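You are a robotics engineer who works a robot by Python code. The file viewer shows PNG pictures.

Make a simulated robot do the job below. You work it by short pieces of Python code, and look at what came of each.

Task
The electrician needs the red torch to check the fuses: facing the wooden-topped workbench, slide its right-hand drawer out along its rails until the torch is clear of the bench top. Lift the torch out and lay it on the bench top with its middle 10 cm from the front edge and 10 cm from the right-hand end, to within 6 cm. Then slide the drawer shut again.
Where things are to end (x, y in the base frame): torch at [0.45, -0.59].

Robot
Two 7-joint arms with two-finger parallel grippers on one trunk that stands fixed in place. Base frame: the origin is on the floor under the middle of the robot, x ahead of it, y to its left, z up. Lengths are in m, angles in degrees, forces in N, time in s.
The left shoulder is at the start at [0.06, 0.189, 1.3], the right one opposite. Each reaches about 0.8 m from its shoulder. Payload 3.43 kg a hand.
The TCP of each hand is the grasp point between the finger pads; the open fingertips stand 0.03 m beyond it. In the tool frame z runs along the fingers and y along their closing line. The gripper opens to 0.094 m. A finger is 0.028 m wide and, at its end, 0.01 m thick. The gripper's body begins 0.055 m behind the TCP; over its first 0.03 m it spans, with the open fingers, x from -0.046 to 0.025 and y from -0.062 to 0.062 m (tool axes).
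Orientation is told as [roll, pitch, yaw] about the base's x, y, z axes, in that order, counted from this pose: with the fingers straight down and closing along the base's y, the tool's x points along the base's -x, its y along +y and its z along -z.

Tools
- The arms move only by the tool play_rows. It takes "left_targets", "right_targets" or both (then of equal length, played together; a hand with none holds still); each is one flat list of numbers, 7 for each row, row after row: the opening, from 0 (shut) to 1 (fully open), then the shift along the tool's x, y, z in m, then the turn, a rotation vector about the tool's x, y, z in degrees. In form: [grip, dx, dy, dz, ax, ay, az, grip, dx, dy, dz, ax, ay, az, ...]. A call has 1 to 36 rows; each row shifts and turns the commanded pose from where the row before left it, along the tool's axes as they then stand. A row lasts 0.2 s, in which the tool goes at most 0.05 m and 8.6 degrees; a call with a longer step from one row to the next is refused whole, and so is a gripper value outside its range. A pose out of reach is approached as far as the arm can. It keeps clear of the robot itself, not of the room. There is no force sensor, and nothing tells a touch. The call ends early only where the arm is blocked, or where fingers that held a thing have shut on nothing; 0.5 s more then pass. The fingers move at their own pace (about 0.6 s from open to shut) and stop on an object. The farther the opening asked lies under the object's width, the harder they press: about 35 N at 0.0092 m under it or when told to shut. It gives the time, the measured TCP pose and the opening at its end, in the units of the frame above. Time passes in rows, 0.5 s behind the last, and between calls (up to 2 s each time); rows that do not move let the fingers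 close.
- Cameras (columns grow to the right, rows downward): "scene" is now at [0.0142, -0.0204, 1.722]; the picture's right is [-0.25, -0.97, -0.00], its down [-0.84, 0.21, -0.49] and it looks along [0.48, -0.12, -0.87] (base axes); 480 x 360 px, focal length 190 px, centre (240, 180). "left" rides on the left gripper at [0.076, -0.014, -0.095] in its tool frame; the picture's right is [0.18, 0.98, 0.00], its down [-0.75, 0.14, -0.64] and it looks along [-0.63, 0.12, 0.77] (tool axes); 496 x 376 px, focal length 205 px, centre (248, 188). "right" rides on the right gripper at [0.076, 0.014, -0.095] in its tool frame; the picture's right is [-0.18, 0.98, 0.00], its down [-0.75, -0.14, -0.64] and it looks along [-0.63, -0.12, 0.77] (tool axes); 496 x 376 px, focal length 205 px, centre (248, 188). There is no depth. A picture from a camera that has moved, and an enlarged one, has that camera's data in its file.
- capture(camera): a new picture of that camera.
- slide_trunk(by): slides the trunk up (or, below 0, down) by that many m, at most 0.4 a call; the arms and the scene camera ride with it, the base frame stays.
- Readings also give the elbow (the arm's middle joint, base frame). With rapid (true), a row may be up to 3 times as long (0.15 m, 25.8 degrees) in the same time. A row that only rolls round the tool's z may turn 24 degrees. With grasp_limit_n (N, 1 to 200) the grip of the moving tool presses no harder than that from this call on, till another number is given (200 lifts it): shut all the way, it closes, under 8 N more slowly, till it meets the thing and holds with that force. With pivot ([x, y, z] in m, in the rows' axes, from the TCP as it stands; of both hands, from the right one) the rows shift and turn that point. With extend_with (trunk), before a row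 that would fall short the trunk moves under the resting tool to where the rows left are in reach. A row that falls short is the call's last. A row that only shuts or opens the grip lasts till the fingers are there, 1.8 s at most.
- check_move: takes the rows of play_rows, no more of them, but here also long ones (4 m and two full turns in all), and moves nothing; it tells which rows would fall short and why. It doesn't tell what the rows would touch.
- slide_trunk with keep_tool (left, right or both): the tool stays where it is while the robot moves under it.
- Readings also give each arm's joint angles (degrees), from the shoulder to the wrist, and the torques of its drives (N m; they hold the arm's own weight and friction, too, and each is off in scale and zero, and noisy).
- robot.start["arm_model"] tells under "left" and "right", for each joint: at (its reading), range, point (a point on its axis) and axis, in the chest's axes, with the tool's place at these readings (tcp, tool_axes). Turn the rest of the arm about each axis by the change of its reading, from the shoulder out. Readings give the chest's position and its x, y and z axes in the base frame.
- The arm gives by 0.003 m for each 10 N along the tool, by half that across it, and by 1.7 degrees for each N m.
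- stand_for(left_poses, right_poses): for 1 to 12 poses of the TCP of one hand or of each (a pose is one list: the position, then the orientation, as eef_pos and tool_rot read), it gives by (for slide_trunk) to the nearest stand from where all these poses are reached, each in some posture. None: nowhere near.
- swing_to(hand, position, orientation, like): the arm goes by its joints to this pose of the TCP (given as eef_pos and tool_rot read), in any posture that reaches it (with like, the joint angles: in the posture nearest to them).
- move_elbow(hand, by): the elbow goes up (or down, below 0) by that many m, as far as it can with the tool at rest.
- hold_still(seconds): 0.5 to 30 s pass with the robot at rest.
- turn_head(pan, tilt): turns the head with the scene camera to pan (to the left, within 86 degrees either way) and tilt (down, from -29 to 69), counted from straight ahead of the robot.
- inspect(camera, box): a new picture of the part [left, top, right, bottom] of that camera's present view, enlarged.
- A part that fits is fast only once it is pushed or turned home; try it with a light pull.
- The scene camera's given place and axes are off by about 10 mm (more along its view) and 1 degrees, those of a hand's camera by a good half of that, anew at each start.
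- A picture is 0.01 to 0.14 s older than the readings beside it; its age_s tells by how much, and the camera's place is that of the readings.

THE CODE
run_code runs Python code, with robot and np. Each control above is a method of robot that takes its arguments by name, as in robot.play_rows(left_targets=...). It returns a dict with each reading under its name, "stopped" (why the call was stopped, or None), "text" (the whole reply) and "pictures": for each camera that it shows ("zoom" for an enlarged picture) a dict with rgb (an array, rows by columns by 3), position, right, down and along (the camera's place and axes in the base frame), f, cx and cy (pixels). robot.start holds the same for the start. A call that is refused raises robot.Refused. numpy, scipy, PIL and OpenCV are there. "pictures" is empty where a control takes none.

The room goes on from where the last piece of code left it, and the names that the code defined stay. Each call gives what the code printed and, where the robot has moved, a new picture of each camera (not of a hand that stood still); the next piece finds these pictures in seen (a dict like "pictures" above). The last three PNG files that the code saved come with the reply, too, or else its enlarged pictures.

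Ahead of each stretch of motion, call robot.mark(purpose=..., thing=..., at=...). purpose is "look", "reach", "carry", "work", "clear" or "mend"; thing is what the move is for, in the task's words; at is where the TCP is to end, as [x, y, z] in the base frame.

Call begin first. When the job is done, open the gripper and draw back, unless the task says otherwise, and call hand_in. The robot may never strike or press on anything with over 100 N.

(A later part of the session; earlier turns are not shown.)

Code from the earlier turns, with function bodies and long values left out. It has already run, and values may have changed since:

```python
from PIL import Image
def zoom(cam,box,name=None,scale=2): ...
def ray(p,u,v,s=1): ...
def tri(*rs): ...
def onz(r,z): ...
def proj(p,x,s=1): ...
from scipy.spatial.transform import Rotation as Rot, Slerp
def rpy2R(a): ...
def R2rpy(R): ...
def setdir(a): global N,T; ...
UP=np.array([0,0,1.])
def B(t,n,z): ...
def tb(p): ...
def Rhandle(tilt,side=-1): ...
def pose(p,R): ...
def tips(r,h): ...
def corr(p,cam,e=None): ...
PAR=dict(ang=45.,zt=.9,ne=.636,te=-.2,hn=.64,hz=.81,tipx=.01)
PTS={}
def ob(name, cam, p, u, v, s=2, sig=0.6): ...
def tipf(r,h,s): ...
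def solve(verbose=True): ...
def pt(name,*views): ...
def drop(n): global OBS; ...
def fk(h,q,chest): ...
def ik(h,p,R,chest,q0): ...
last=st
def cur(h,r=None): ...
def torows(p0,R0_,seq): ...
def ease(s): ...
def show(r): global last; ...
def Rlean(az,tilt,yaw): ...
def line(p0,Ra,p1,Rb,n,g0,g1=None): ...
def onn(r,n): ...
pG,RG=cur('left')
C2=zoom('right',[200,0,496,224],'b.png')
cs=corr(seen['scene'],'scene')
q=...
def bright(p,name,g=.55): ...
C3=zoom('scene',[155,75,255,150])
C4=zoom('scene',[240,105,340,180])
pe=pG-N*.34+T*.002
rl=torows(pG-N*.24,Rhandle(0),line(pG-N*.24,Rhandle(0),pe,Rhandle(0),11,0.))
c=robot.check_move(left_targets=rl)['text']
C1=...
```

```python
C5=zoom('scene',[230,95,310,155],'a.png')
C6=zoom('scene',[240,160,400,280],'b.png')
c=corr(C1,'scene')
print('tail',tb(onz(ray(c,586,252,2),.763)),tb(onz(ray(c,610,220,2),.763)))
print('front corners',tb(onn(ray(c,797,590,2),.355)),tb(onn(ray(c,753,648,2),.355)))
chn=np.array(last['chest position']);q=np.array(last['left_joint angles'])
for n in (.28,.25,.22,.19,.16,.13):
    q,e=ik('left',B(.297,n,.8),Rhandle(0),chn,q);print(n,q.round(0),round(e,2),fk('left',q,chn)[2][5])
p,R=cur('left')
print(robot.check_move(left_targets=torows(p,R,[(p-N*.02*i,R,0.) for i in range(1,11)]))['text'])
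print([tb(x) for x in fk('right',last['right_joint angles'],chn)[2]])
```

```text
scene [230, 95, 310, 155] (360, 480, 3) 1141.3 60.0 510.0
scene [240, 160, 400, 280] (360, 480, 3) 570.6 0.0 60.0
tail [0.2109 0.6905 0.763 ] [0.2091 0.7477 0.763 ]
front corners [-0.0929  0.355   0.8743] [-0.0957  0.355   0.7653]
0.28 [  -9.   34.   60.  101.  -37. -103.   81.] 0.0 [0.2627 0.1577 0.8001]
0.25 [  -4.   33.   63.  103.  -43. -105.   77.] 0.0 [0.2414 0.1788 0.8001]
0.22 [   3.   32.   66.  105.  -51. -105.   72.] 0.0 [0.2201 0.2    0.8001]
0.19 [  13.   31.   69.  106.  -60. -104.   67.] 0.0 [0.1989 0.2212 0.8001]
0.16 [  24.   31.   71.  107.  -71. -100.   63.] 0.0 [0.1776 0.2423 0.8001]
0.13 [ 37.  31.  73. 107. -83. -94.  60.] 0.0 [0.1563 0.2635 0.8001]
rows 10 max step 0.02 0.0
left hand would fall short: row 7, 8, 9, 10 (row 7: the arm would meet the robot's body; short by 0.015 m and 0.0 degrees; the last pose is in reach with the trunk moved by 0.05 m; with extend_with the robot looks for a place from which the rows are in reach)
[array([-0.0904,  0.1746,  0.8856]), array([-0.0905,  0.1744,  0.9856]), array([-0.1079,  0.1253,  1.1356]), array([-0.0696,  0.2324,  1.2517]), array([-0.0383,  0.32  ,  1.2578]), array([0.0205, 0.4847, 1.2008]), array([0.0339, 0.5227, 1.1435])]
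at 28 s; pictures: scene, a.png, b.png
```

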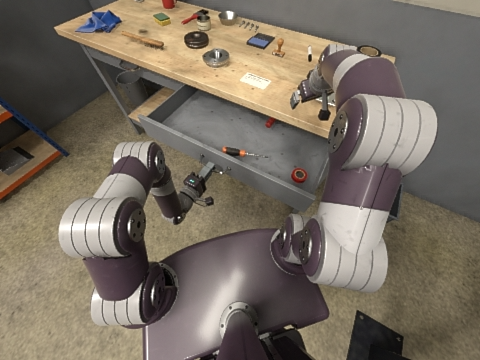

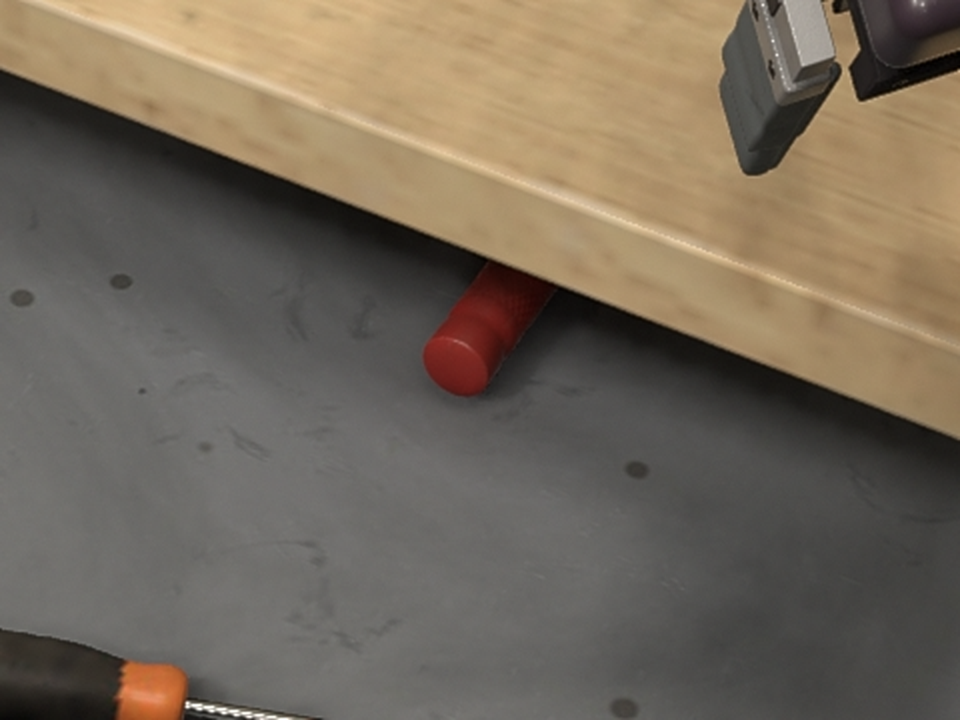

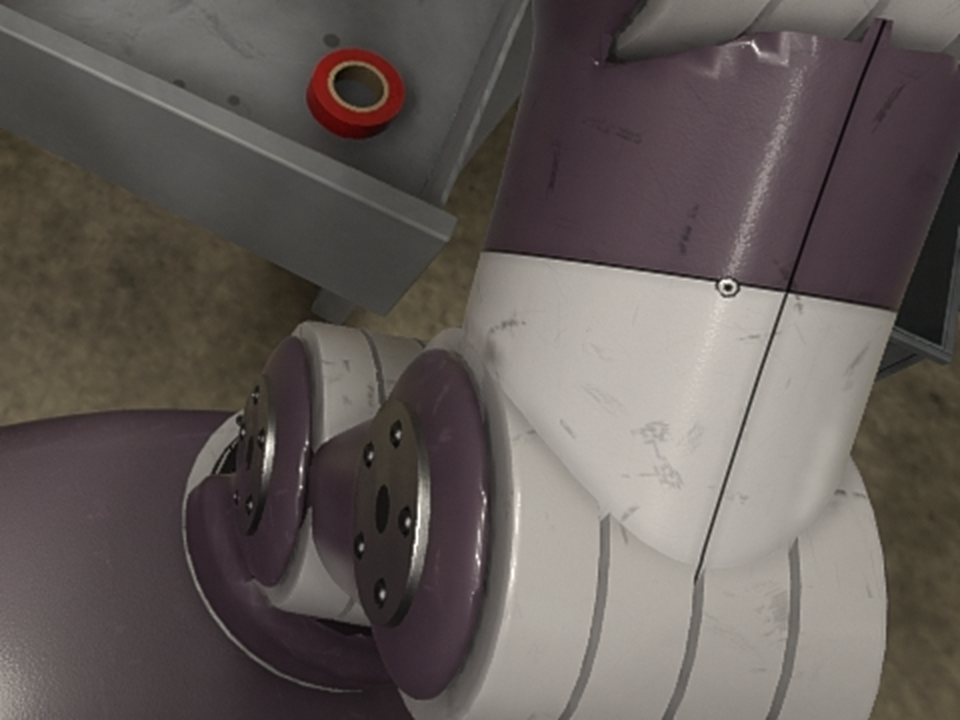

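```python
import re,io,contextlib
def quiet(f,*a,**k):
    with contextlib.redirect_stdout(io.StringIO()): return f(*a,**k)
def probe(az,lat,dz,r0=.36,step=.012,n=28):
    # left hand pointing at the body along -u, at lateral offset lat, dz under the shoulder
    u=np.array([np.cos(np.radians(az)),np.sin(np.radians(az)),0]);w=np.cross(UP,u)
    p,R=cur('left');z=chn[2]+dz
    Rd=rpy2R([0,0,az+90]);Rin=Rot.from_rotvec(w*np.radians(90)).as_matrix()@Rd
    seq=[(np.array([.42,.2,.62]),rpy2R([0,0,70]),0.),(u*.5+w*lat+UP*min(z,.6),Rd,0.),(u*r0+w*lat+UP*z,Rin,0.)]
    seq+=[(u*(r0-step*i)+w*lat+UP*z,Rin,0.) for i in range(1,n+1)]
    t=robot.check_move(left_targets=quiet(torows,p,R,seq))['text']
    return t
for dz in (-.2,-.3,-.4,-.45):
    print(dz,probe(45,.09,dz,r0=.3,step=.01,n=28))
```

```text
-0.2 left hand would fall short: row 1, 2, 3, 4, 5, 6, 7, 8, 9, 10, 11, 12, 13, 14, 15, 16, 17, 18, 19, 20, 21, 22, 23, 24, 25, 26, 27, 28, 29, 30, 31 (row 1: the arm can't take that pose from this posture; short by 0.012 m and 4.0 degrees; the last pose is in reach with the trunk moved by 0.05 m; with extend_with the robot looks for a place from which the rows are in reach)
-0.3 left hand would fall short: row 1, 2, 3, 4, 5, 6, 7, 8, 9, 10, 11, 12, 13, 14, 15, 16, 17 (row 1: the arm can't take that pose from this posture; short by 0.012 m and 4.0 degrees; another posture of the arm reaches the last pose; with extend_with the robot looks for a place from which the rows are in reach)
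-0.4 left hand would fall short: row 1, 2, 3, 4, 5, 6, 7, 8, 9, 10, 11, 12, 13, 14, 15, 16, 17, 18, 19 (row 1: the arm can't take that pose from this posture; short by 0.012 m and 4.0 degrees; another posture of the arm reaches the last pose; with extend_with the robot looks for a place from which the rows are in reach)
-0.45 left hand would fall short: row 1, 2, 3, 4, 5, 6, 7, 8, 9, 10, 11, 12, 13, 14, 15, 16, 17, 18, 19, 20, 21, 22, 23, 24, 25, 26, 27 (row 1: the arm can't take that pose from this posture; short by 0.012 m and 4.0 degrees; another posture of the arm reaches the last pose; with extend_with the robot looks for a place from which the rows are in reach)
at 28 s; pictures: scene
```

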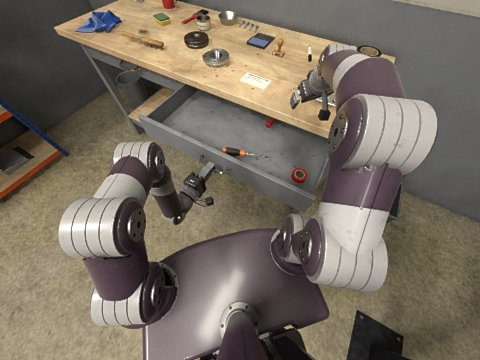

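```python
def probe(target,dz,tilt=90,r0=.24,step=.015,n=20):
    # in the arm's plane: hand points at the body, from r0 outside the shoulder toward the target (x,y)
    sh=chn+np.array([.058,.1906,0]);u=sh-np.array([*target,sh[2]]);u/=np.linalg.norm(u)
    return None
def probe2(az,lat,dz,tilt,r0,step=.015,n=22):
    u=np.array([np.cos(np.radians(az)),np.sin(np.radians(az)),0]);w=np.cross(UP,u);z=chn[2]+dz
    Rin=Rot.from_rotvec(w*np.radians(tilt)).as_matrix()@rpy2R([0,0,az+90]);s0=u*r0+w*lat+UP*z
    q0=np.array(last['left_joint angles']);q1,e=ik('left',s0,Rin,chn,np.array([az,90,50,80,0,45,90.]))
    seq=[]
    for i in range(1,13):
        q=q0+(q1-q0)*i/12;a,b,_=fk('left',q,chn);seq.append((a,Rot.from_matrix(b).as_matrix(),0.))
    es=[];q=q1
    for i in range(1,n+1):
        seq.append((s0-u*step*i,Rin,0.));q,ee=ik('left',seq[-1][0],Rin,chn,q);es.append(ee)
    t=robot.check_move(left_targets=quiet(torows,*cur('left'),seq))['text']
    m=re.search(r'short: row ([\d, ]+)',t);bad=[int(v) for v in m.group(1).replace(',',' ').split()] if m else []
    print(az,lat,dz,'ik',round(e,1),round(max(es),1),'bad r:',[round(r0-step*(b-12),3) if b>=12 else -b*1. for b in bad],t[t.find('('):][:70])
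for dz,tilt in ((-.15,90),(-.2,90),(-.25,90),(-.3,80),(-.35,75),(-.42,65),(-.5,55),(-.56,50)):
    probe2(45,.09,dz,tilt,.27 if dz>-.22 else .2,n=20)
    probe2(45,0,dz,tilt,.27 if dz>-.22 else .2,n=20)
```

```text
45 0.09 -0.15 ik 85.8 75.7 bad r: [0.27, 0.255, 0.24, 0.225, 0.21, 0.195, 0.18, 0.165, 0.15, 0.135, 0.12, 0.105, 0.09, 0.075, 0.06, 0.045, 0.03, 0.015, 0.0, -0.015, -0.03] (row 12: the arm would meet the robot's body; short by 0.043 m and 13.
45 0 -0.15 ik 96.3 87.4 bad r: [-11.0, 0.27, 0.255, 0.24, 0.225, 0.21, 0.195, 0.18, 0.165, 0.15, 0.135, 0.12, 0.105, 0.09, 0.075, 0.06, 0.045, 0.03, 0.015, 0.0, -0.015, -0.03] (row 11: the arm would meet the robot's body; short by 0.047 m and 15.
45 0.09 -0.2 ik 71.9 62.2 bad r: [0.255, 0.24, 0.225, 0.21, 0.195, 0.18, 0.165, 0.15, 0.135, 0.12, 0.105, 0.09, 0.075, 0.06, 0.045, 0.03, 0.015, 0.0, -0.015, -0.03] (row 13: joint 6 at its end (1 is at the shoulder); short by 0.035 m a
45 0 -0.2 ik 82.3 73.9 bad r: [0.27, 0.255, 0.24, 0.225, 0.21, 0.195, 0.18, 0.165, 0.15, 0.135, 0.12, 0.105, 0.09, 0.075, 0.06, 0.045, 0.03, 0.015, 0.0, -0.015, -0.03] (row 12: the arm would meet the robot's body; short by 0.051 m and 17.
45 0.09 -0.25 ik 21.0 11.6 bad r: [0.185, 0.17, -0.01, -0.025, -0.04, -0.055, -0.07, -0.085, -0.1] (row 13: joint 6 at its end (1 is at the shoulder); short by 0.001 m a
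45 0 -0.25 ik 37.6 79.7 bad r: [0.2, 0.185, 0.17, 0.155, 0.14, 0.125, 0.11, 0.05, 0.035, 0.02, 0.005, -0.01, -0.025, -0.04, -0.055, -0.07, -0.085, -0.1] (row 12: the arm would meet the robot's body; short by 0.004 m and 1.0
45 0.09 -0.3 ik 0.0 0.8 bad r: [-0.01, -0.025, -0.04, -0.055, -0.07, -0.085, -0.1] (row 26: the arm would meet the robot's body; short by 0.016 m and 0.0
45 0 -0.3 ik 8.0 71.7 bad r: [0.035, 0.02, 0.005, -0.01, -0.025, -0.04, -0.055, -0.07, -0.085, -0.1] (row 23: joint 6 at its end (1 is at the shoulder); short by 0.005 m a
45 0.09 -0.35 ik 0.0 0.0 bad r: [-0.01, -0.025, -0.04, -0.055, -0.07, -0.085, -0.1] (row 26: the arm would meet the robot's body; short by 0.016 m and 0.0
45 0 -0.35 ik 0.0 73.3 bad r: [0.035, 0.02, 0.005, -0.01, -0.025, -0.04, -0.055, -0.07, -0.085, -0.1] (row 23: joint 6 at its end (1 is at the shoulder); short by 0.004 m a
45 0.09 -0.42 ik 0.0 0.0 bad r: [-0.01, -0.025, -0.04, -0.055, -0.07, -0.085, -0.1] (row 26: the arm would meet the robot's body; short by 0.017 m and 0.0
45 0 -0.42 ik 0.0 78.7 bad r: [0.02, 0.005, -0.01, -0.025, -0.04, -0.055, -0.07, -0.085, -0.1] (row 24: joint 6 at its end (1 is at the shoulder); short by 0.014 m a
45 0.09 -0.5 ik 0.0 0.0 bad r: [0.005, -0.01, -0.025, -0.04, -0.055, -0.07, -0.085, -0.1] (row 25: the arm would meet the robot's body; short by 0.003 m and 0.0
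45 0 -0.5 ik 0.0 29.4 bad r: [0.02, 0.005, -0.01, -0.025, -0.04, -0.055, -0.07, -0.085, -0.1] (row 24: the arm would meet the robot's body; short by 0.006 m and 0.0
45 0.09 -0.56 ik 0.0 1.1 bad r: [0.005, -0.01, -0.025, -0.04, -0.055, -0.07, -0.085, -0.1] (row 25: the arm can't take that pose from this posture; short by 0.01
45 0 -0.56 ik 0.0 0.0 bad r: [0.035, 0.02, 0.005, -0.01, -0.025, -0.04, -0.055, -0.07, -0.085, -0.1] (row 23: the arm would meet the robot's body; short by 0.014 m and 0.0
at 28 s; pictures: scene
```

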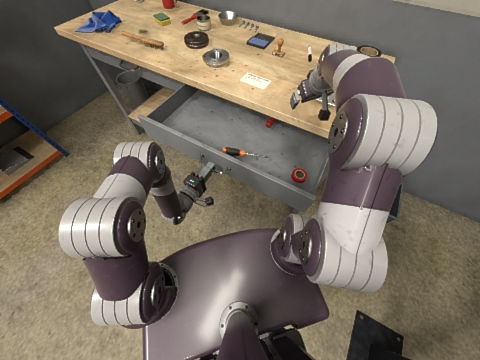

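```python
q=np.array(last['left_joint angles']);p,R=cur('left')
for d in (.05,.1,.15,.2):
    q,e=ik('left',p,R,chn+UP*d,q);print(d,q.round(0),round(e,2))
for d in (.05,.1,.15,.2,.22):
    q,e=ik('left',p-N*d,R,chn+UP*.2,q);print('pull',d,q.round(0),round(e,2))
assert e<1
robot.mark(purpose='work',thing='right-hand drawer',at=[float(v) for v in p])
r=robot.slide_trunk(by=.2,keep_tool='left');show(r);print(tb(cur('left')[0]))
```

```text
0.05 [ -14.   47.   57.   89.  -32. -101.   83.] 0.0
0.1 [ -14.   59.   56.   79.  -32. -102.   83.] 0.0
0.15 [ -14.   71.   53.   70.  -32. -101.   83.] 0.0
0.2 [-14.  83.  48.  59. -32. -99.  84.] 0.0
pull 0.05 [  -6.   83.   53.   62.  -40. -104.   79.] 0.0
pull 0.1 [   5.   83.   57.   63.  -53. -104.   72.] 0.0
pull 0.15 [  23.   83.   61.   64.  -70. -100.   65.] 0.0
pull 0.2 [ 45.  83.  62.  64. -90. -90.  61.] 0.0
pull 0.22 [ 55.  83.  62.  64. -98. -85.  62.] 0.0
None
time_s: 34.8
left_eef_pos: [0.4319, -0.0104, 0.7985]
left_tool_rot: [-89.9, -0.1, 45.3]
left_opening: 0.0111
left_joint angles: [-13.4, 70.5, 53.9, 69.1, -32.2, -101.5, 82.8]
left_joint torques: [0.88, -15.38, -5.85, 0.35, -0.27, -2.47, 0.07]
left_elbow: [0.314, 0.1302, 1.0711]
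right_eef_pos: [0.4679, -0.3812, 1.2003]
right_tool_rot: [-16.6, -31.2, 4.6]
right_opening: 0.0941
right_joint angles: [25.2, -13.2, 38.1, 83.2, -0.1, 36.7, -25.1]
right_joint torques: [-0.3, -7.06, -11.16, -6.92, -0.05, -0.85, -0.13]
right_elbow: [0.1171, -0.2156, 1.4199]
right hand out of reach, approached as far as the arm can: row 1
trunk travel left (down, up): [-0.708, 0.282]
chest position: [0.0021, -0.0022, 1.1359]
chest axes: [[1.0, 0.0, -0.0023], [0.0, 1.0, 0.0009], [0.0023, -0.0009, 1.0]]
head pan, tilt: [-14.2, 60.4]
[0.2972 0.3135 0.7985]
at 35 s; pictures: scene, right
```

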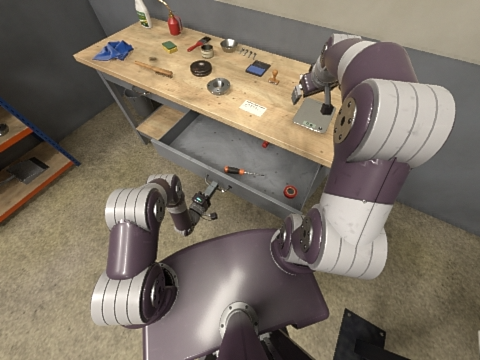

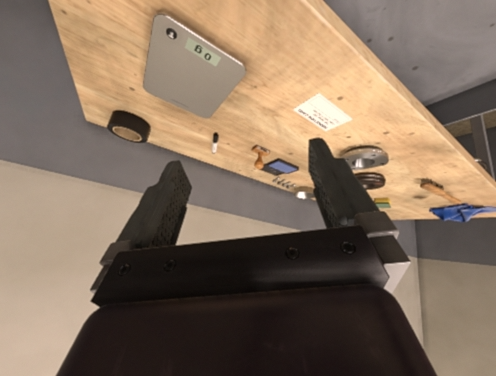

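```python
p,R=cur('left');pe=p-N*.13+T*.0008
rl=torows(p,Rhandle(0),line(p,Rhandle(0),pe,Rhandle(0),14,0.));c=robot.check_move(left_targets=rl)['text'];print(c)
if 'every row' in c:
    robot.mark(purpose='work',thing='right-hand drawer',at=[float(v) for v in pe])
    r=robot.play_rows(left_targets=rl,grasp_limit_n=22);show(r);print(tb(cur('left')[0]))
    C1=zoom('scene',[210,125,310,200],'a.png')
```

```text
rows 14 max step 0.0138 0.0
every row is in reach
None
time_s: 37.9
left_eef_pos: [0.3401, 0.082, 0.7981]
left_tool_rot: [-89.7, 0.0, 44.7]
left_opening: 0.0111
left_joint angles: [15.9, 69.8, 64.8, 73.6, -64.1, -102.9, 64.8]
left_joint torques: [2.25, -12.31, -2.82, 2.67, -0.45, -2.74, 0.09]
left_elbow: [0.2872, 0.2512, 1.0545]
right_eef_pos: [0.4677, -0.3811, 1.2004]
right_tool_rot: [-16.6, -31.2, 4.6]
right_opening: 0.0941
right_joint angles: [25.2, -13.1, 38.1, 83.2, -0.1, 36.8, -25.0]
right_joint torques: [-0.53, -6.55, -11.06, -7.2, -0.12, -0.9, -0.1]
right_elbow: [0.1171, -0.2156, 1.4199]
left joints allow a turn about the tool's z of: [240.0, -110.0]
trunk travel left (down, up): [-0.708, 0.282]
chest position: [0.0016, -0.0021, 1.1359]
chest axes: [[1.0, -0.0001, -0.0018], [0.0001, 1.0, 0.0008], [0.0018, -0.0008, 1.0]]
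head pan, tilt: [-14.2, 60.4]
[0.298  0.1833 0.7981]
scene [210, 125, 310, 200] (360, 480, 3) 913.0 144.0 264.0
at 38 s; pictures: scene, left, a.png
```

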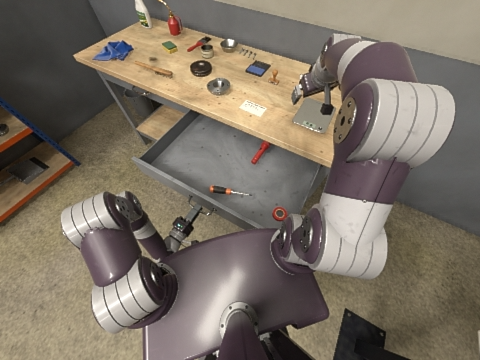

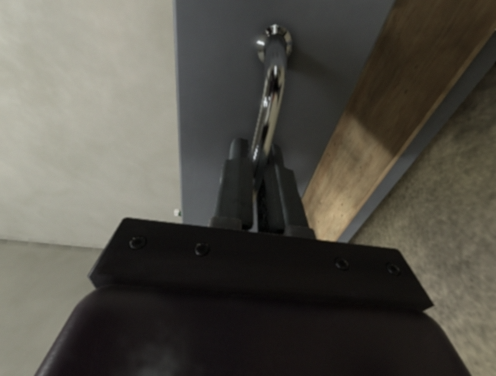

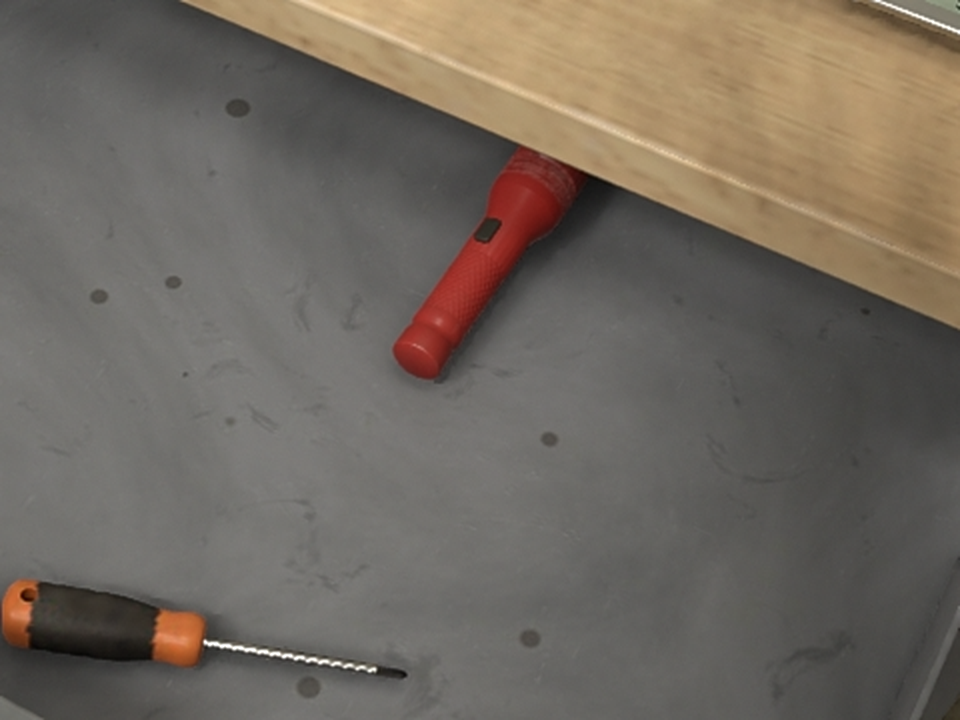

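```python
c=corr(C1,'scene')
for nm,u,v,z in [('tail',417,360,.764),('switch',487,230,.782),('cone end top',527,180,.79),('last vis top',553,160,.79)]: print(nm,tb(onz(ray(c,u,v,2),z)))
# drawer floor from the same spot seen before and after the pull
c5=corr(C5,'scene');o,d=ray(c5,637,470,2);print(tb(tri((o-N*.1306,d),ray(c,549,439,2))[0]))
C7=zoom('right',[248,0,496,188],'b.png')
C8=zoom('scene',[120,85,240,175],'c.png')
p,R=cur('left')
print(robot.check_move(left_targets=torows(p,R,[(p-N*.01*i,R,0.) for i in range(1,16)]))['text'])
```

```text
tail [0.2114 0.5599 0.764 ]
switch [0.2138 0.6459 0.782 ]
cone end top [0.2082 0.683  0.79  ]
last vis top [0.2019 0.7036 0.79  ]
[0.1307 0.565  0.7404]
right [248, 0, 496, 188] (376, 496, 3) 410.9 0.0 376.0
scene [120, 85, 240, 175] (360, 480, 3) 760.9 480.0 380.0
rows 15 max step 0.01 0.0
every row is in reach
at 38 s; pictures: scene, b.png, c.png
```

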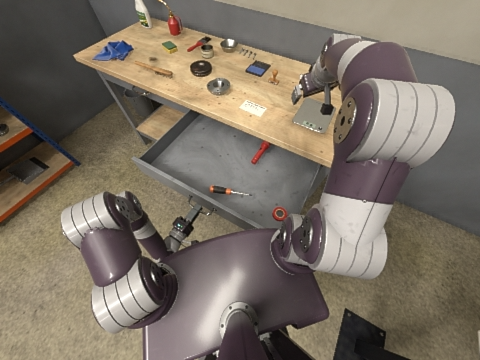

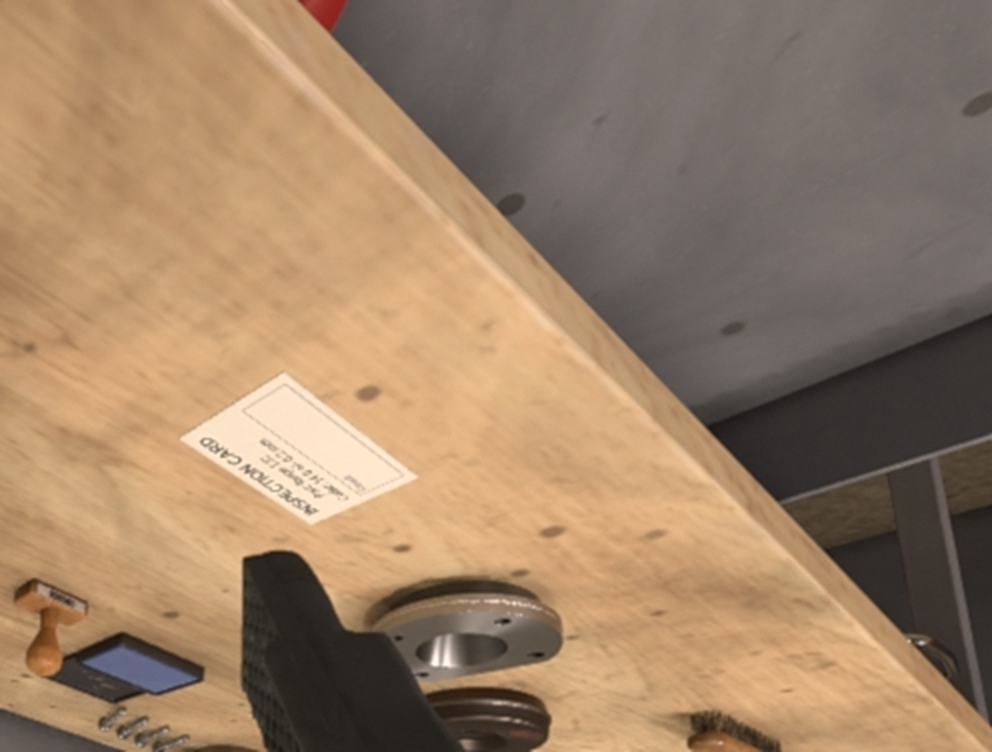

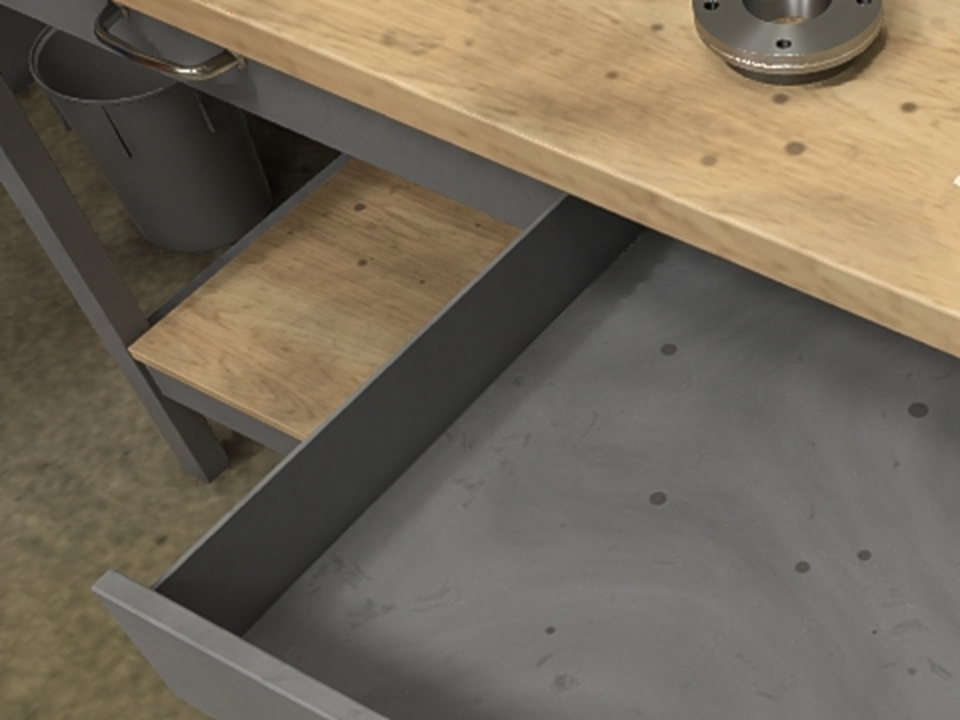

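```python
import cv2
cmdL=pe.copy()
def slip(img0,img1):
    g=lambda a:cv2.cvtColor(a,cv2.COLOR_RGB2GRAY).astype(np.float32)
    m=cv2.matchTemplate(g(img1)[0:150,230:320],g(img0)[20:70,250:298],cv2.TM_CCOEFF_NORMED);y,x=np.unravel_index(m.argmax(),m.shape);return x-20,y-20
im0=robot.capture(camera='left')['pictures']['left']['rgb']
robot.mark(purpose='work',thing='right-hand drawer',at=[float(v) for v in cmdL-N*.07])
for d in (.036,.034):
    rl=torows(cmdL,Rhandle(0),line(cmdL,Rhandle(0),cmdL-N*d,Rhandle(0),6,0.))
    r=robot.play_rows(left_targets=rl);last=r;cmdL=cmdL-N*d
    lag=(cur('left')[0]-cmdL)@N;s=slip(im0,robot.capture(camera='left')['pictures']['left']['rgb'])
    print(tb(cur('left')[0]),'lag',round(lag,4),'slip',s,r['left_joint torques'],r['left_opening'],r['stopped'])
    if lag>.0045 or abs(s[1])>3 or r['stopped']: break
show(r)
C1=zoom('scene',[210,125,310,200],'a.png')
```

```text
rows 6 max step 0.0087 0.0
[0.298  0.1752 0.7987] lag 0.0277 slip (np.int64(-1), np.int64(-3)) [1.28, -11.09, -1.97, 2.9, -0.57, -1.73, -0.09] 0.0111 stopped in row 5 (left hand): the arm was blocked; the commanded pose is now the measured one
stopped in row 5 (left hand): the arm was blocked; the commanded pose is now the measured one
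time_s: 39.2
left_eef_pos: [0.3344, 0.0877, 0.7987]
left_tool_rot: [-89.5, 0.1, 44.7]
left_opening: 0.0111
left_joint angles: [19.0, 69.7, 65.2, 73.8, -66.9, -101.6, 63.7]
left_joint torques: [1.28, -11.09, -1.97, 2.9, -0.57, -1.73, -0.09]
left_elbow: [0.2841, 0.2666, 1.0566]
right_eef_pos: [0.4672, -0.3796, 1.2005]
right_tool_rot: [-16.6, -31.2, 4.6]
right_opening: 0.0941
right_joint angles: [25.1, -13.2, 38.2, 83.3, -0.2, 36.7, -24.9]
right_joint torques: [-0.72, -6.9, -11.44, -7.17, -0.12, -0.78, -0.08]
right_elbow: [0.1171, -0.2156, 1.4199]
left joints allow a turn about the tool's z of: [240.0, -110.0]
trunk travel left (down, up): [-0.708, 0.282]
chest position: [0.0023, -0.0007, 1.1358]
chest axes: [[1.0, 0.0007, -0.0018], [-0.0007, 1.0, 0.0009], [0.0018, -0.0009, 1.0]]
head pan, tilt: [-14.2, 60.4]
stopped in row 5 (left hand): the arm was blocked; the commanded pose is now the measured one
scene [210, 125, 310, 200] (360, 480, 3) 913.0 144.0 264.0
at 39 s; pictures: scene, left, a.png
```

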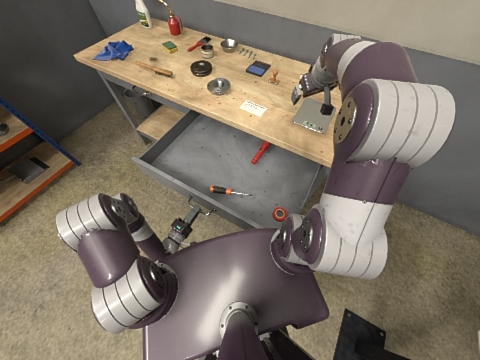

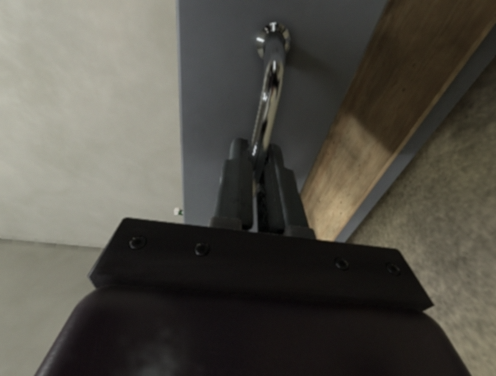

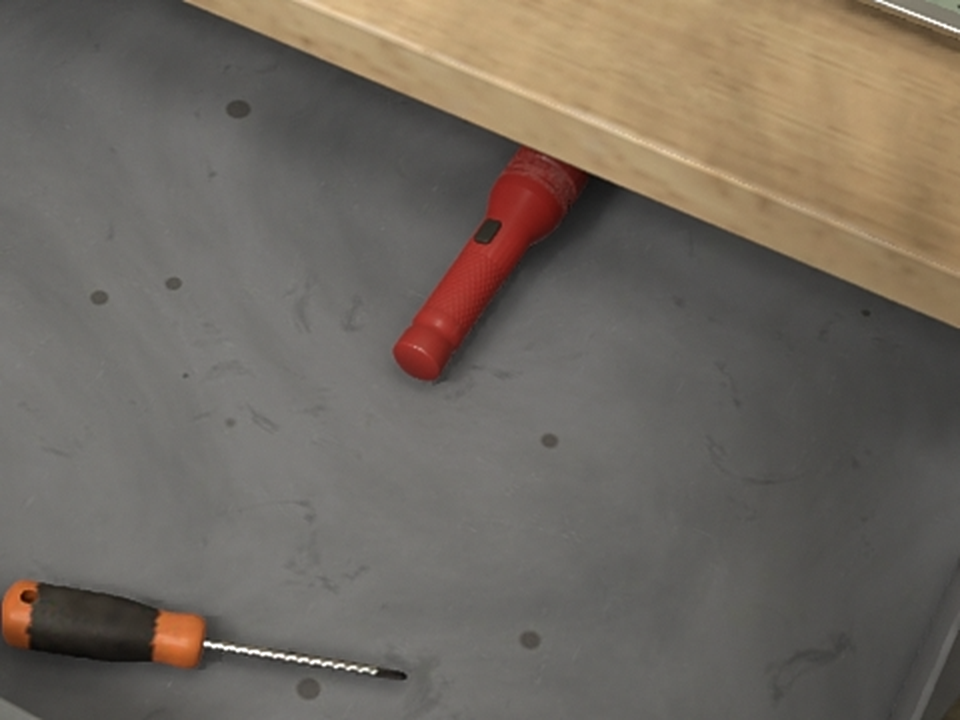

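```python
CS=C1
def Rtorch(tilt,dev=0):
    az=PAR['ang']-90+dev;return Rlean(az,tilt,az)
Rt=Rtorch(28,-3);gp=B(.2085,.606,.786);pre=gp-Rt[:,2]*.085;print(tb(pre))
p,R=cur('right');seq=line(p,R,pre,Rt,16,1.,.62)
chn=np.array(last['chest position']);q=np.array(last['right_joint angles'])
for s in seq[1::2]+[(gp,Rt,0)]:
    q,e=ik('right',s[0],s[1],chn,q);print(tb(s[0]),q.round(0),round(e,1))
rr=torows(p,R,seq);c=robot.check_move(right_targets=torows(p,R,seq+[(gp,Rt,.6)]))['text'];print(c)
if 'every row' in c:
    robot.mark(purpose='reach',thing='red torch',at=[float(v) for v in gp])
    r=robot.play_rows(right_targets=rr);show(r);print(tb(cur('right')[0]),tb(cur('left')[0]))
    D1=zoom('right',[88,0,408,243],'a.png')
    D2=zoom('scene',[210,125,310,200],'b.png')
```

```text
[0.2106 0.5661 0.8611]
[0.0668 0.5975 1.1859] [ 24. -12.  40.  84.  -3.  35. -20.] 0.0
[0.0839 0.5938 1.1475] [ 20. -12.  44.  84. -10.  30.  -5.] 0.0
[0.1079 0.5886 1.0931] [ 15. -10.  53.  81. -22.  26.  18.] 0.0
[0.1355 0.5825 1.0308] [ 10.  -6.  64.  72. -34.  25.  43.] 0.0
[0.1631 0.5765 0.9685] [  5.   2.  72.  60. -42.  27.  62.] 0.0
[0.1871 0.5713 0.9141] [  2.  12.  75.  50. -45.  28.  76.] 0.0
[0.2041 0.5676 0.8756] [ -0.  22.  74.  43. -45.  29.  84.] 0.0
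[0.2106 0.5661 0.8611] [ -1.  26.  73.  40. -45.  30.  86.] 0.0
[0.2085 0.606  0.786 ] [  3.  48.  63.  29. -47.  27.  86.] 0.0
rows 16 max step 0.0348 4.34
rows 17 max step 0.085 4.34
every row is in reach
None
time_s: 42.8
left_eef_pos: [0.3344, 0.0878, 0.7988]
left_tool_rot: [-89.3, -0.1, 44.7]
left_opening: 0.0111
left_joint angles: [19.2, 69.5, 65.4, 74.0, -67.1, -101.5, 63.5]
left_joint torques: [1.4, -10.88, -2.66, 2.49, -0.34, -1.77, 0.12]
left_elbow: [0.2825, 0.2664, 1.0568]
right_eef_pos: [0.5498, -0.2494, 0.86]
right_tool_rot: [-0.3, -28.1, -47.7]
right_opening: 0.0601
right_joint angles: [-1.6, 25.7, 71.0, 42.9, -46.8, 29.6, 88.6]
right_joint torques: [-0.27, -12.86, -11.57, -5.4, -0.42, -0.25, -0.08]
right_elbow: [0.282, -0.1854, 1.2259]
right joints allow a turn about the tool's z of: [100.0, -290.0]
trunk travel left (down, up): [-0.708, 0.282]
chest position: [0.0032, 0.0002, 1.1353]
chest axes: [[1.0, 0.0, -0.0023], [0.0, 1.0, 0.0005], [0.0023, -0.0005, 1.0]]
head pan, tilt: [-14.2, 60.4]
[0.211  0.5657 0.86  ] [0.2981 0.1751 0.7988]
right [88, 0, 408, 243] (376, 496, 3) 317.9 248.0 290.9
scene [210, 125, 310, 200] (360, 480, 3) 913.0 144.0 264.0
at 43 s; pictures: scene, right, a.png, b.png
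```

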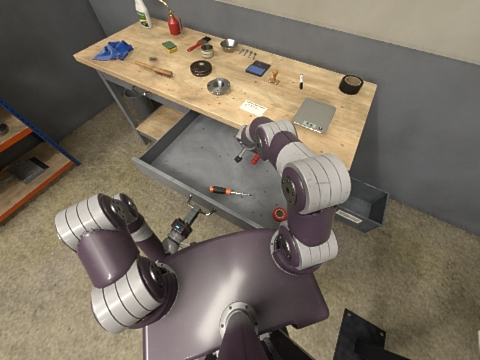

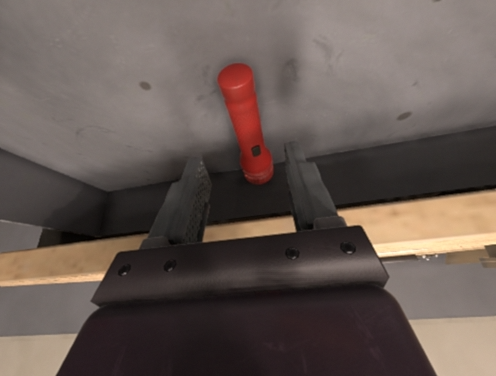

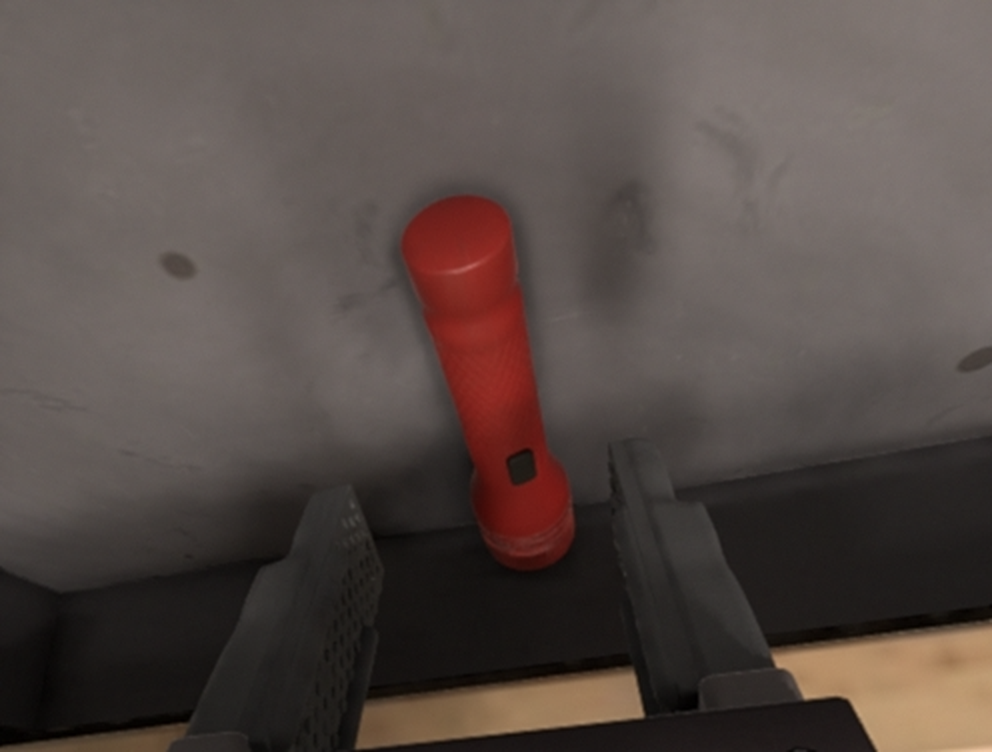

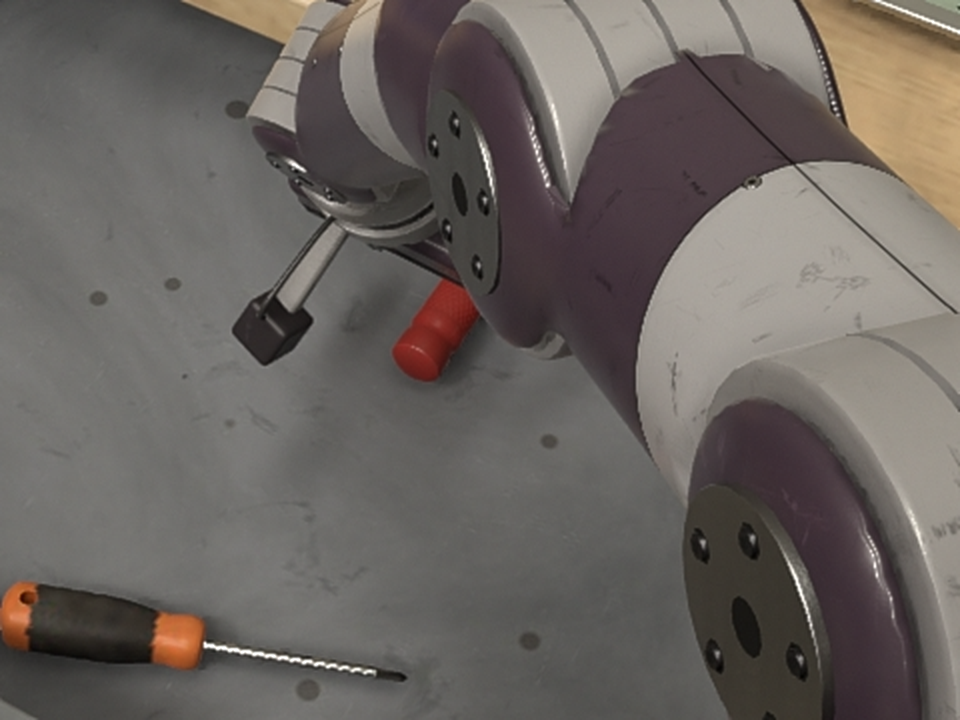

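```python
pt('sA',('scene',CS,549,440,2,.4),('right',D1,178,265))
pt('sB',('scene',CS,238,109,2,.4),('right',D1,978,359),('right',C7,511,205))
pt('sw',('scene',CS,487,231,2,.4),('right',D1,522,467))
pt('tail',('scene',CS,417,361,2,.4),('right',D1,457,233))
ob('#edge','scene',CS,545,107);ob('#edge','scene',CS,900,246)
ob('#edge','right',C7,400,175);ob('topcard','right',C7,285,373);ob('topcard2','right',C7,180,438)
ob(tipf(last,'right',-1),'right',D1,333,487,sig=1.5);ob(tipf(last,'right',1),'right',D1,630,440,sig=1.5)
solve()
c=corr(D1,'right');zf=(PTS['sA'][2]+PTS['sB'][2])/2
print('back wall',tb(onz(ray(c,430,530,2),zf)),tb(onz(ray(c,800,470,2),zf)))
o,d1=ray(c,402,245,2);o,d2=ray(c,512,222,2);print('tail dia',np.linalg.norm(d1-d2)*np.linalg.norm(PTS['tail']-o))
hd=onz(ray(c,523,500,2),zf+.02);o,d1=ray(c,472,505,2);o,d2=ray(c,573,495,2);print('head',tb(hd),np.linalg.norm(d1-d2)*np.linalg.norm(hd-o))
md=onz(ray(c,494,390,2),zf+.017);o,d1=ray(c,451,396,2);o,d2=ray(c,537,384,2);print('barrel',tb(md),np.linalg.norm(d1-d2)*np.linalg.norm(md-o))
print('far end top',tb(onz(ray(c,530,571,2),zf+.04)))
print('under edge',tb(onn(ray(c,500,686,2),PAR['ne'])))
```

```text
{'ang': (45.2871, 0.2007), 'zt': (0.9002, 0.0018), 'ne': (0.6403, 0.0017), 'te': (-0.1998, 0.0029), 'hn': (0.6532, 0.0019), 'hz': (0.8008, 0.0012), 'tipx': (0.0139, 0.0014)}
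topcard [0.2756 0.7405 0.9004]
topcard2 [0.2721 0.8154 0.9003]
k1 [0.3122 0.8232 0.2659]
k2 [0.2434 0.8509 0.2561]
stamp [0.3338 1.0332 0.9639]
bend [0.2425 0.6534 0.8065]
scale [0.118  0.7835 0.9056]
topknot [1.1132 0.8682 0.9001]
mid [0.2939 0.6547 0.7986]
footR [0.2289 0.6938 0.8007]
footL [0.357  0.6927 0.8003]
sA [0.1279 0.5596 0.747 ]
sB [0.3946 0.6842 0.7446]
sw [0.2115 0.6453 0.7808]
tail [0.2106 0.5618 0.7592]
scene [ 0.0003 -0.0021 -0.0171] [0.7329 1.0176 0.5389]
left [-0.0052  0.0026 -0.0052] [ 0.0053 -0.235   0.1273]
right [ 0.0023 -0.0028 -0.012 ] [ 0.0715  0.3777 -0.4556]
back wall [0.1452 0.7467 0.7458] [0.3404 0.7497 0.7458]
tail dia 0.02961035735721197
head [0.2045 0.6962 0.7658] 0.04593343538197562
barrel [0.2073 0.6218 0.7628] 0.030234021619853824
far end top [0.2    0.7318 0.7858]
under edge [0.1975 0.6403 0.8627]
at 43 s; pictures: none, as the robot has not moved
```

```python
Rt=Rtorch(25,-2.7);gp=B(.208,.609,.7830)
p,R=cur('right');rr=torows(p,R,line(p,R,gp,Rt,9,.62))
robot.mark(purpose='reach',thing='red torch',at=[float(v) for v in gp])
r=robot.play_rows(right_targets=rr);last=r;print(tb(cur('right')[0]),r['right_joint torques'],r['stopped'])
if not r['stopped'] and np.linalg.norm(cur('right')[0]-gp)<.004:
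    r=robot.play_rows(right_targets=[0.]*14,grasp_limit_n=200);show(r);print(tb(cur('right')[0]));rT=r
E1=zoom('right',[88,60,408,303],'a.png')
```

```text
rows 9 max step 0.0146 0.52
[0.2081 0.611  0.7827] [-0.32, -14.77, -10.84, -5.3, -0.36, -0.36, -0.06] None
None
time_s: 46.0
left_eef_pos: [0.3344, 0.0878, 0.7988]
left_tool_rot: [-89.4, 0.0, 44.5]
left_opening: 0.0111
left_joint angles: [19.3, 69.5, 65.4, 73.9, -67.3, -101.4, 63.5]
left_joint torques: [1.91, -11.09, -2.67, 2.53, -0.36, -1.78, 0.09]
left_elbow: [0.2843, 0.2674, 1.0543]
right_eef_pos: [0.5809, -0.2819, 0.7825]
right_tool_rot: [0.4, -24.6, -47.7]
right_opening: 0.0292
right_joint angles: [3.7, 49.7, 57.4, 33.9, -40.7, 25.9, 78.8]
right_joint torques: [-0.21, -15.03, -11.92, -5.39, -0.27, -0.29, -0.16]
right_elbow: [0.3236, -0.2053, 1.1583]
right joints allow a turn about the tool's z of: [100.0, -280.0]
trunk travel left (down, up): [-0.708, 0.282]
chest position: [0.0035, 0.0001, 1.1353]
chest axes: [[1.0, 0.0, -0.0026], [0.0, 1.0, 0.0006], [0.0026, -0.0006, 1.0]]
head pan, tilt: [-14.2, 60.4]
[0.2084 0.6111 0.7825]
right [88, 60, 408, 303] (376, 496, 3) 317.9 248.0 198.1
at 46 s; pictures: scene, right, a.png
```

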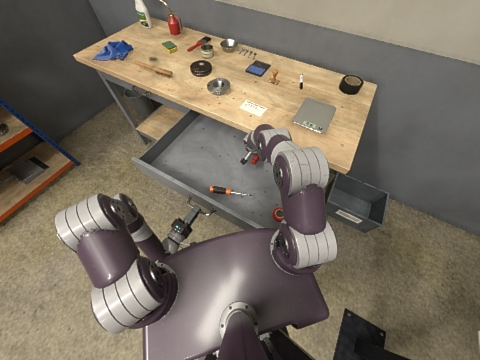

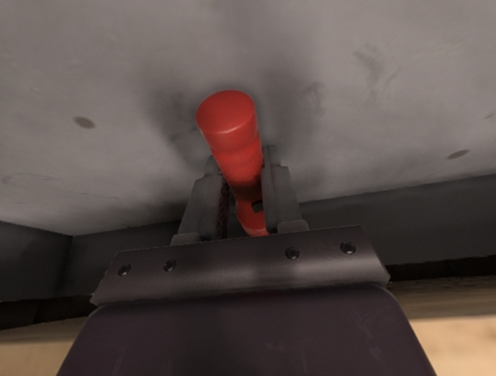

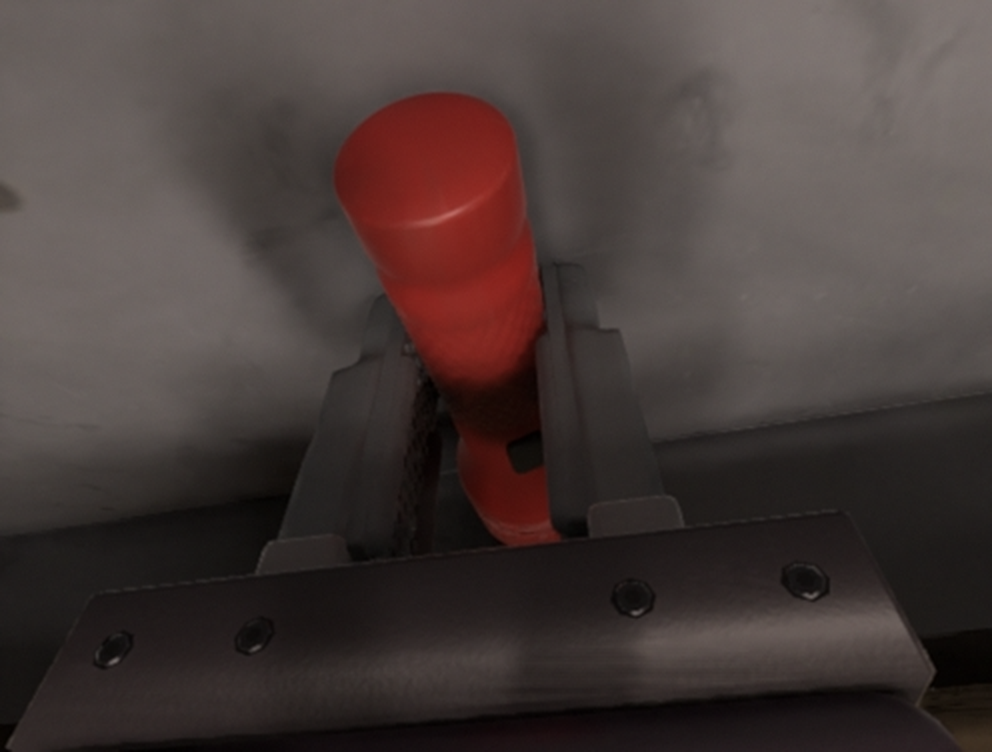

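```python
from scipy.interpolate import BSpline
def curve(ctrl,n):
    c=np.array(ctrl);k=min(3,len(c)-1);kn=np.r_[[0]*k,np.linspace(0,1,len(c)-k+1),[1]*k];P=BSpline(kn,c,k)(np.linspace(0,1,600))
    s=np.r_[0,np.cumsum(np.linalg.norm(np.diff(P,axis=0),axis=1))];s/=s[-1]
    return [np.array([np.interp(ease(i/n),s,P[:,j]) for j in range(3)]) for i in range(1,n+1)]
pT,RT=cur('right')
pts=curve([gp,B(.208,.603,.803),B(.208,.55,.812),B(.208,.492,.818),B(.205,.488,.87),B(.19,.49,.94),B(.16,.50,.985)],19)
print(np.array([tb(x) for x in pts]))
goal=np.array([.45,-.59,0])-N*.031+UP*(PAR['zt']+pT[2]-.746);print(tb(goal))
q=np.array(last['right_joint angles'])
for x in pts[2::4]+[B(.05,.6,.99),goal+UP*.04,goal]:
    q,e=ik('right',x,Rt,chn,q);print(tb(x),q.round(0),round(e,1))
seq=[(x,Rt,0.) for x in pts]
c=robot.check_move(right_targets=torows(gp,Rt,seq+[(goal+UP*.04,Rt,0.),(goal,Rt,0.)]))['text'];print(c)
if 'every row' in c:
    robot.mark(purpose='carry',thing='red torch',at=[float(v) for v in goal])
    r=robot.play_rows(right_targets=torows(gp,Rt,seq));show(r);cmdR=pts[-1];print(tb(cur('right')[0]))
    E2=zoom('right',[88,60,408,303],'a.png')
    E3=zoom('scene',[250,75,390,180],'b.png')
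```

```text
[[0.208  0.6082 0.7852]
 [0.208  0.605  0.791 ]
 [0.208  0.5973 0.7982]
 [0.208  0.5848 0.8042]
 [0.208  0.5687 0.8083]
 [0.208  0.5499 0.8113]
 [0.208  0.5293 0.8144]
 [0.2077 0.5083 0.8207]
 [0.2068 0.4936 0.8374]
 [0.2045 0.4897 0.8599]
 [0.2011 0.4892 0.8825]
 [0.1967 0.4895 0.9041]
 [0.1908 0.4907 0.924 ]
 [0.1839 0.4925 0.9416]
 [0.1768 0.4946 0.9566]
 [0.1702 0.4967 0.9686]
 [0.1648 0.4984 0.9775]
 [0.1613 0.4996 0.9831]
 [0.16   0.5    0.985 ]]
[-0.1027  0.7039  0.9367]
[0.208  0.5973 0.7982] [  3.  45.  60.  36. -42.  26.  81.] 0.0
[0.208  0.5293 0.8144] [ -4.  29.  75.  41. -48.  26.  93.] 0.0
[0.2011 0.4892 0.8825] [ -8.   9.  79.  56. -45.  29.  93.] 0.0
[0.1768 0.4946 0.9566] [ -5.  -4.  74.  67. -38.  33.  83.] 0.0
[0.16  0.5   0.985] [ -2.  -9.  72.  72. -35.  34.  77.] 0.0
[0.05 0.6  0.99] [ 22.  -2.  64.  72. -26.  25.  47.] 0.0
[-0.1027  0.7039  0.9767] [46. 18. 55. 56. -2. 27.  3.] 0.0
[-0.1027  0.7039  0.9367] [46. 22. 56. 55. -2. 22.  3.] 0.0
rows 21 max step 0.3326 0.0
every row is in reach
rows 19 max step 0.023 0.0
None
time_s: 50.2
left_eef_pos: [0.3344, 0.0878, 0.7987]
left_tool_rot: [-89.5, 0.1, 44.5]
left_opening: 0.0111
left_joint angles: [19.3, 69.7, 65.3, 73.8, -67.2, -101.6, 63.6]
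left_joint torques: [1.31, -10.9, -2.72, 2.41, -0.27, -1.73, 0.05]
left_elbow: [0.2843, 0.2671, 1.0546]
right_eef_pos: [0.4673, -0.24, 0.9868]
right_tool_rot: [0.4, -24.5, -47.7]
right_opening: 0.0292
right_joint angles: [-2.0, -10.4, 72.7, 71.6, -34.1, 34.0, 76.2]
right_joint torques: [-0.36, -9.1, -12.92, -6.14, -0.49, -0.3, -0.1]
right_elbow: [0.191, -0.1857, 1.3364]
right joints allow a turn about the tool's z of: [100.0, -270.0]
trunk travel left (down, up): [-0.708, 0.282]
chest position: [0.0029, 0.0001, 1.1353]
chest axes: [[1.0, 0.0, -0.002], [0.0, 1.0, 0.0005], [0.002, -0.0005, 1.0]]
head pan, tilt: [-14.2, 60.4]
[0.1582 0.5009 0.9868]
right [88, 60, 408, 303] (376, 496, 3) 317.9 248.0 198.1
scene [250, 75, 390, 180] (360, 480, 3) 652.2 -34.3 360.0
at 50 s; pictures: scene, right, a.png, b.png
```

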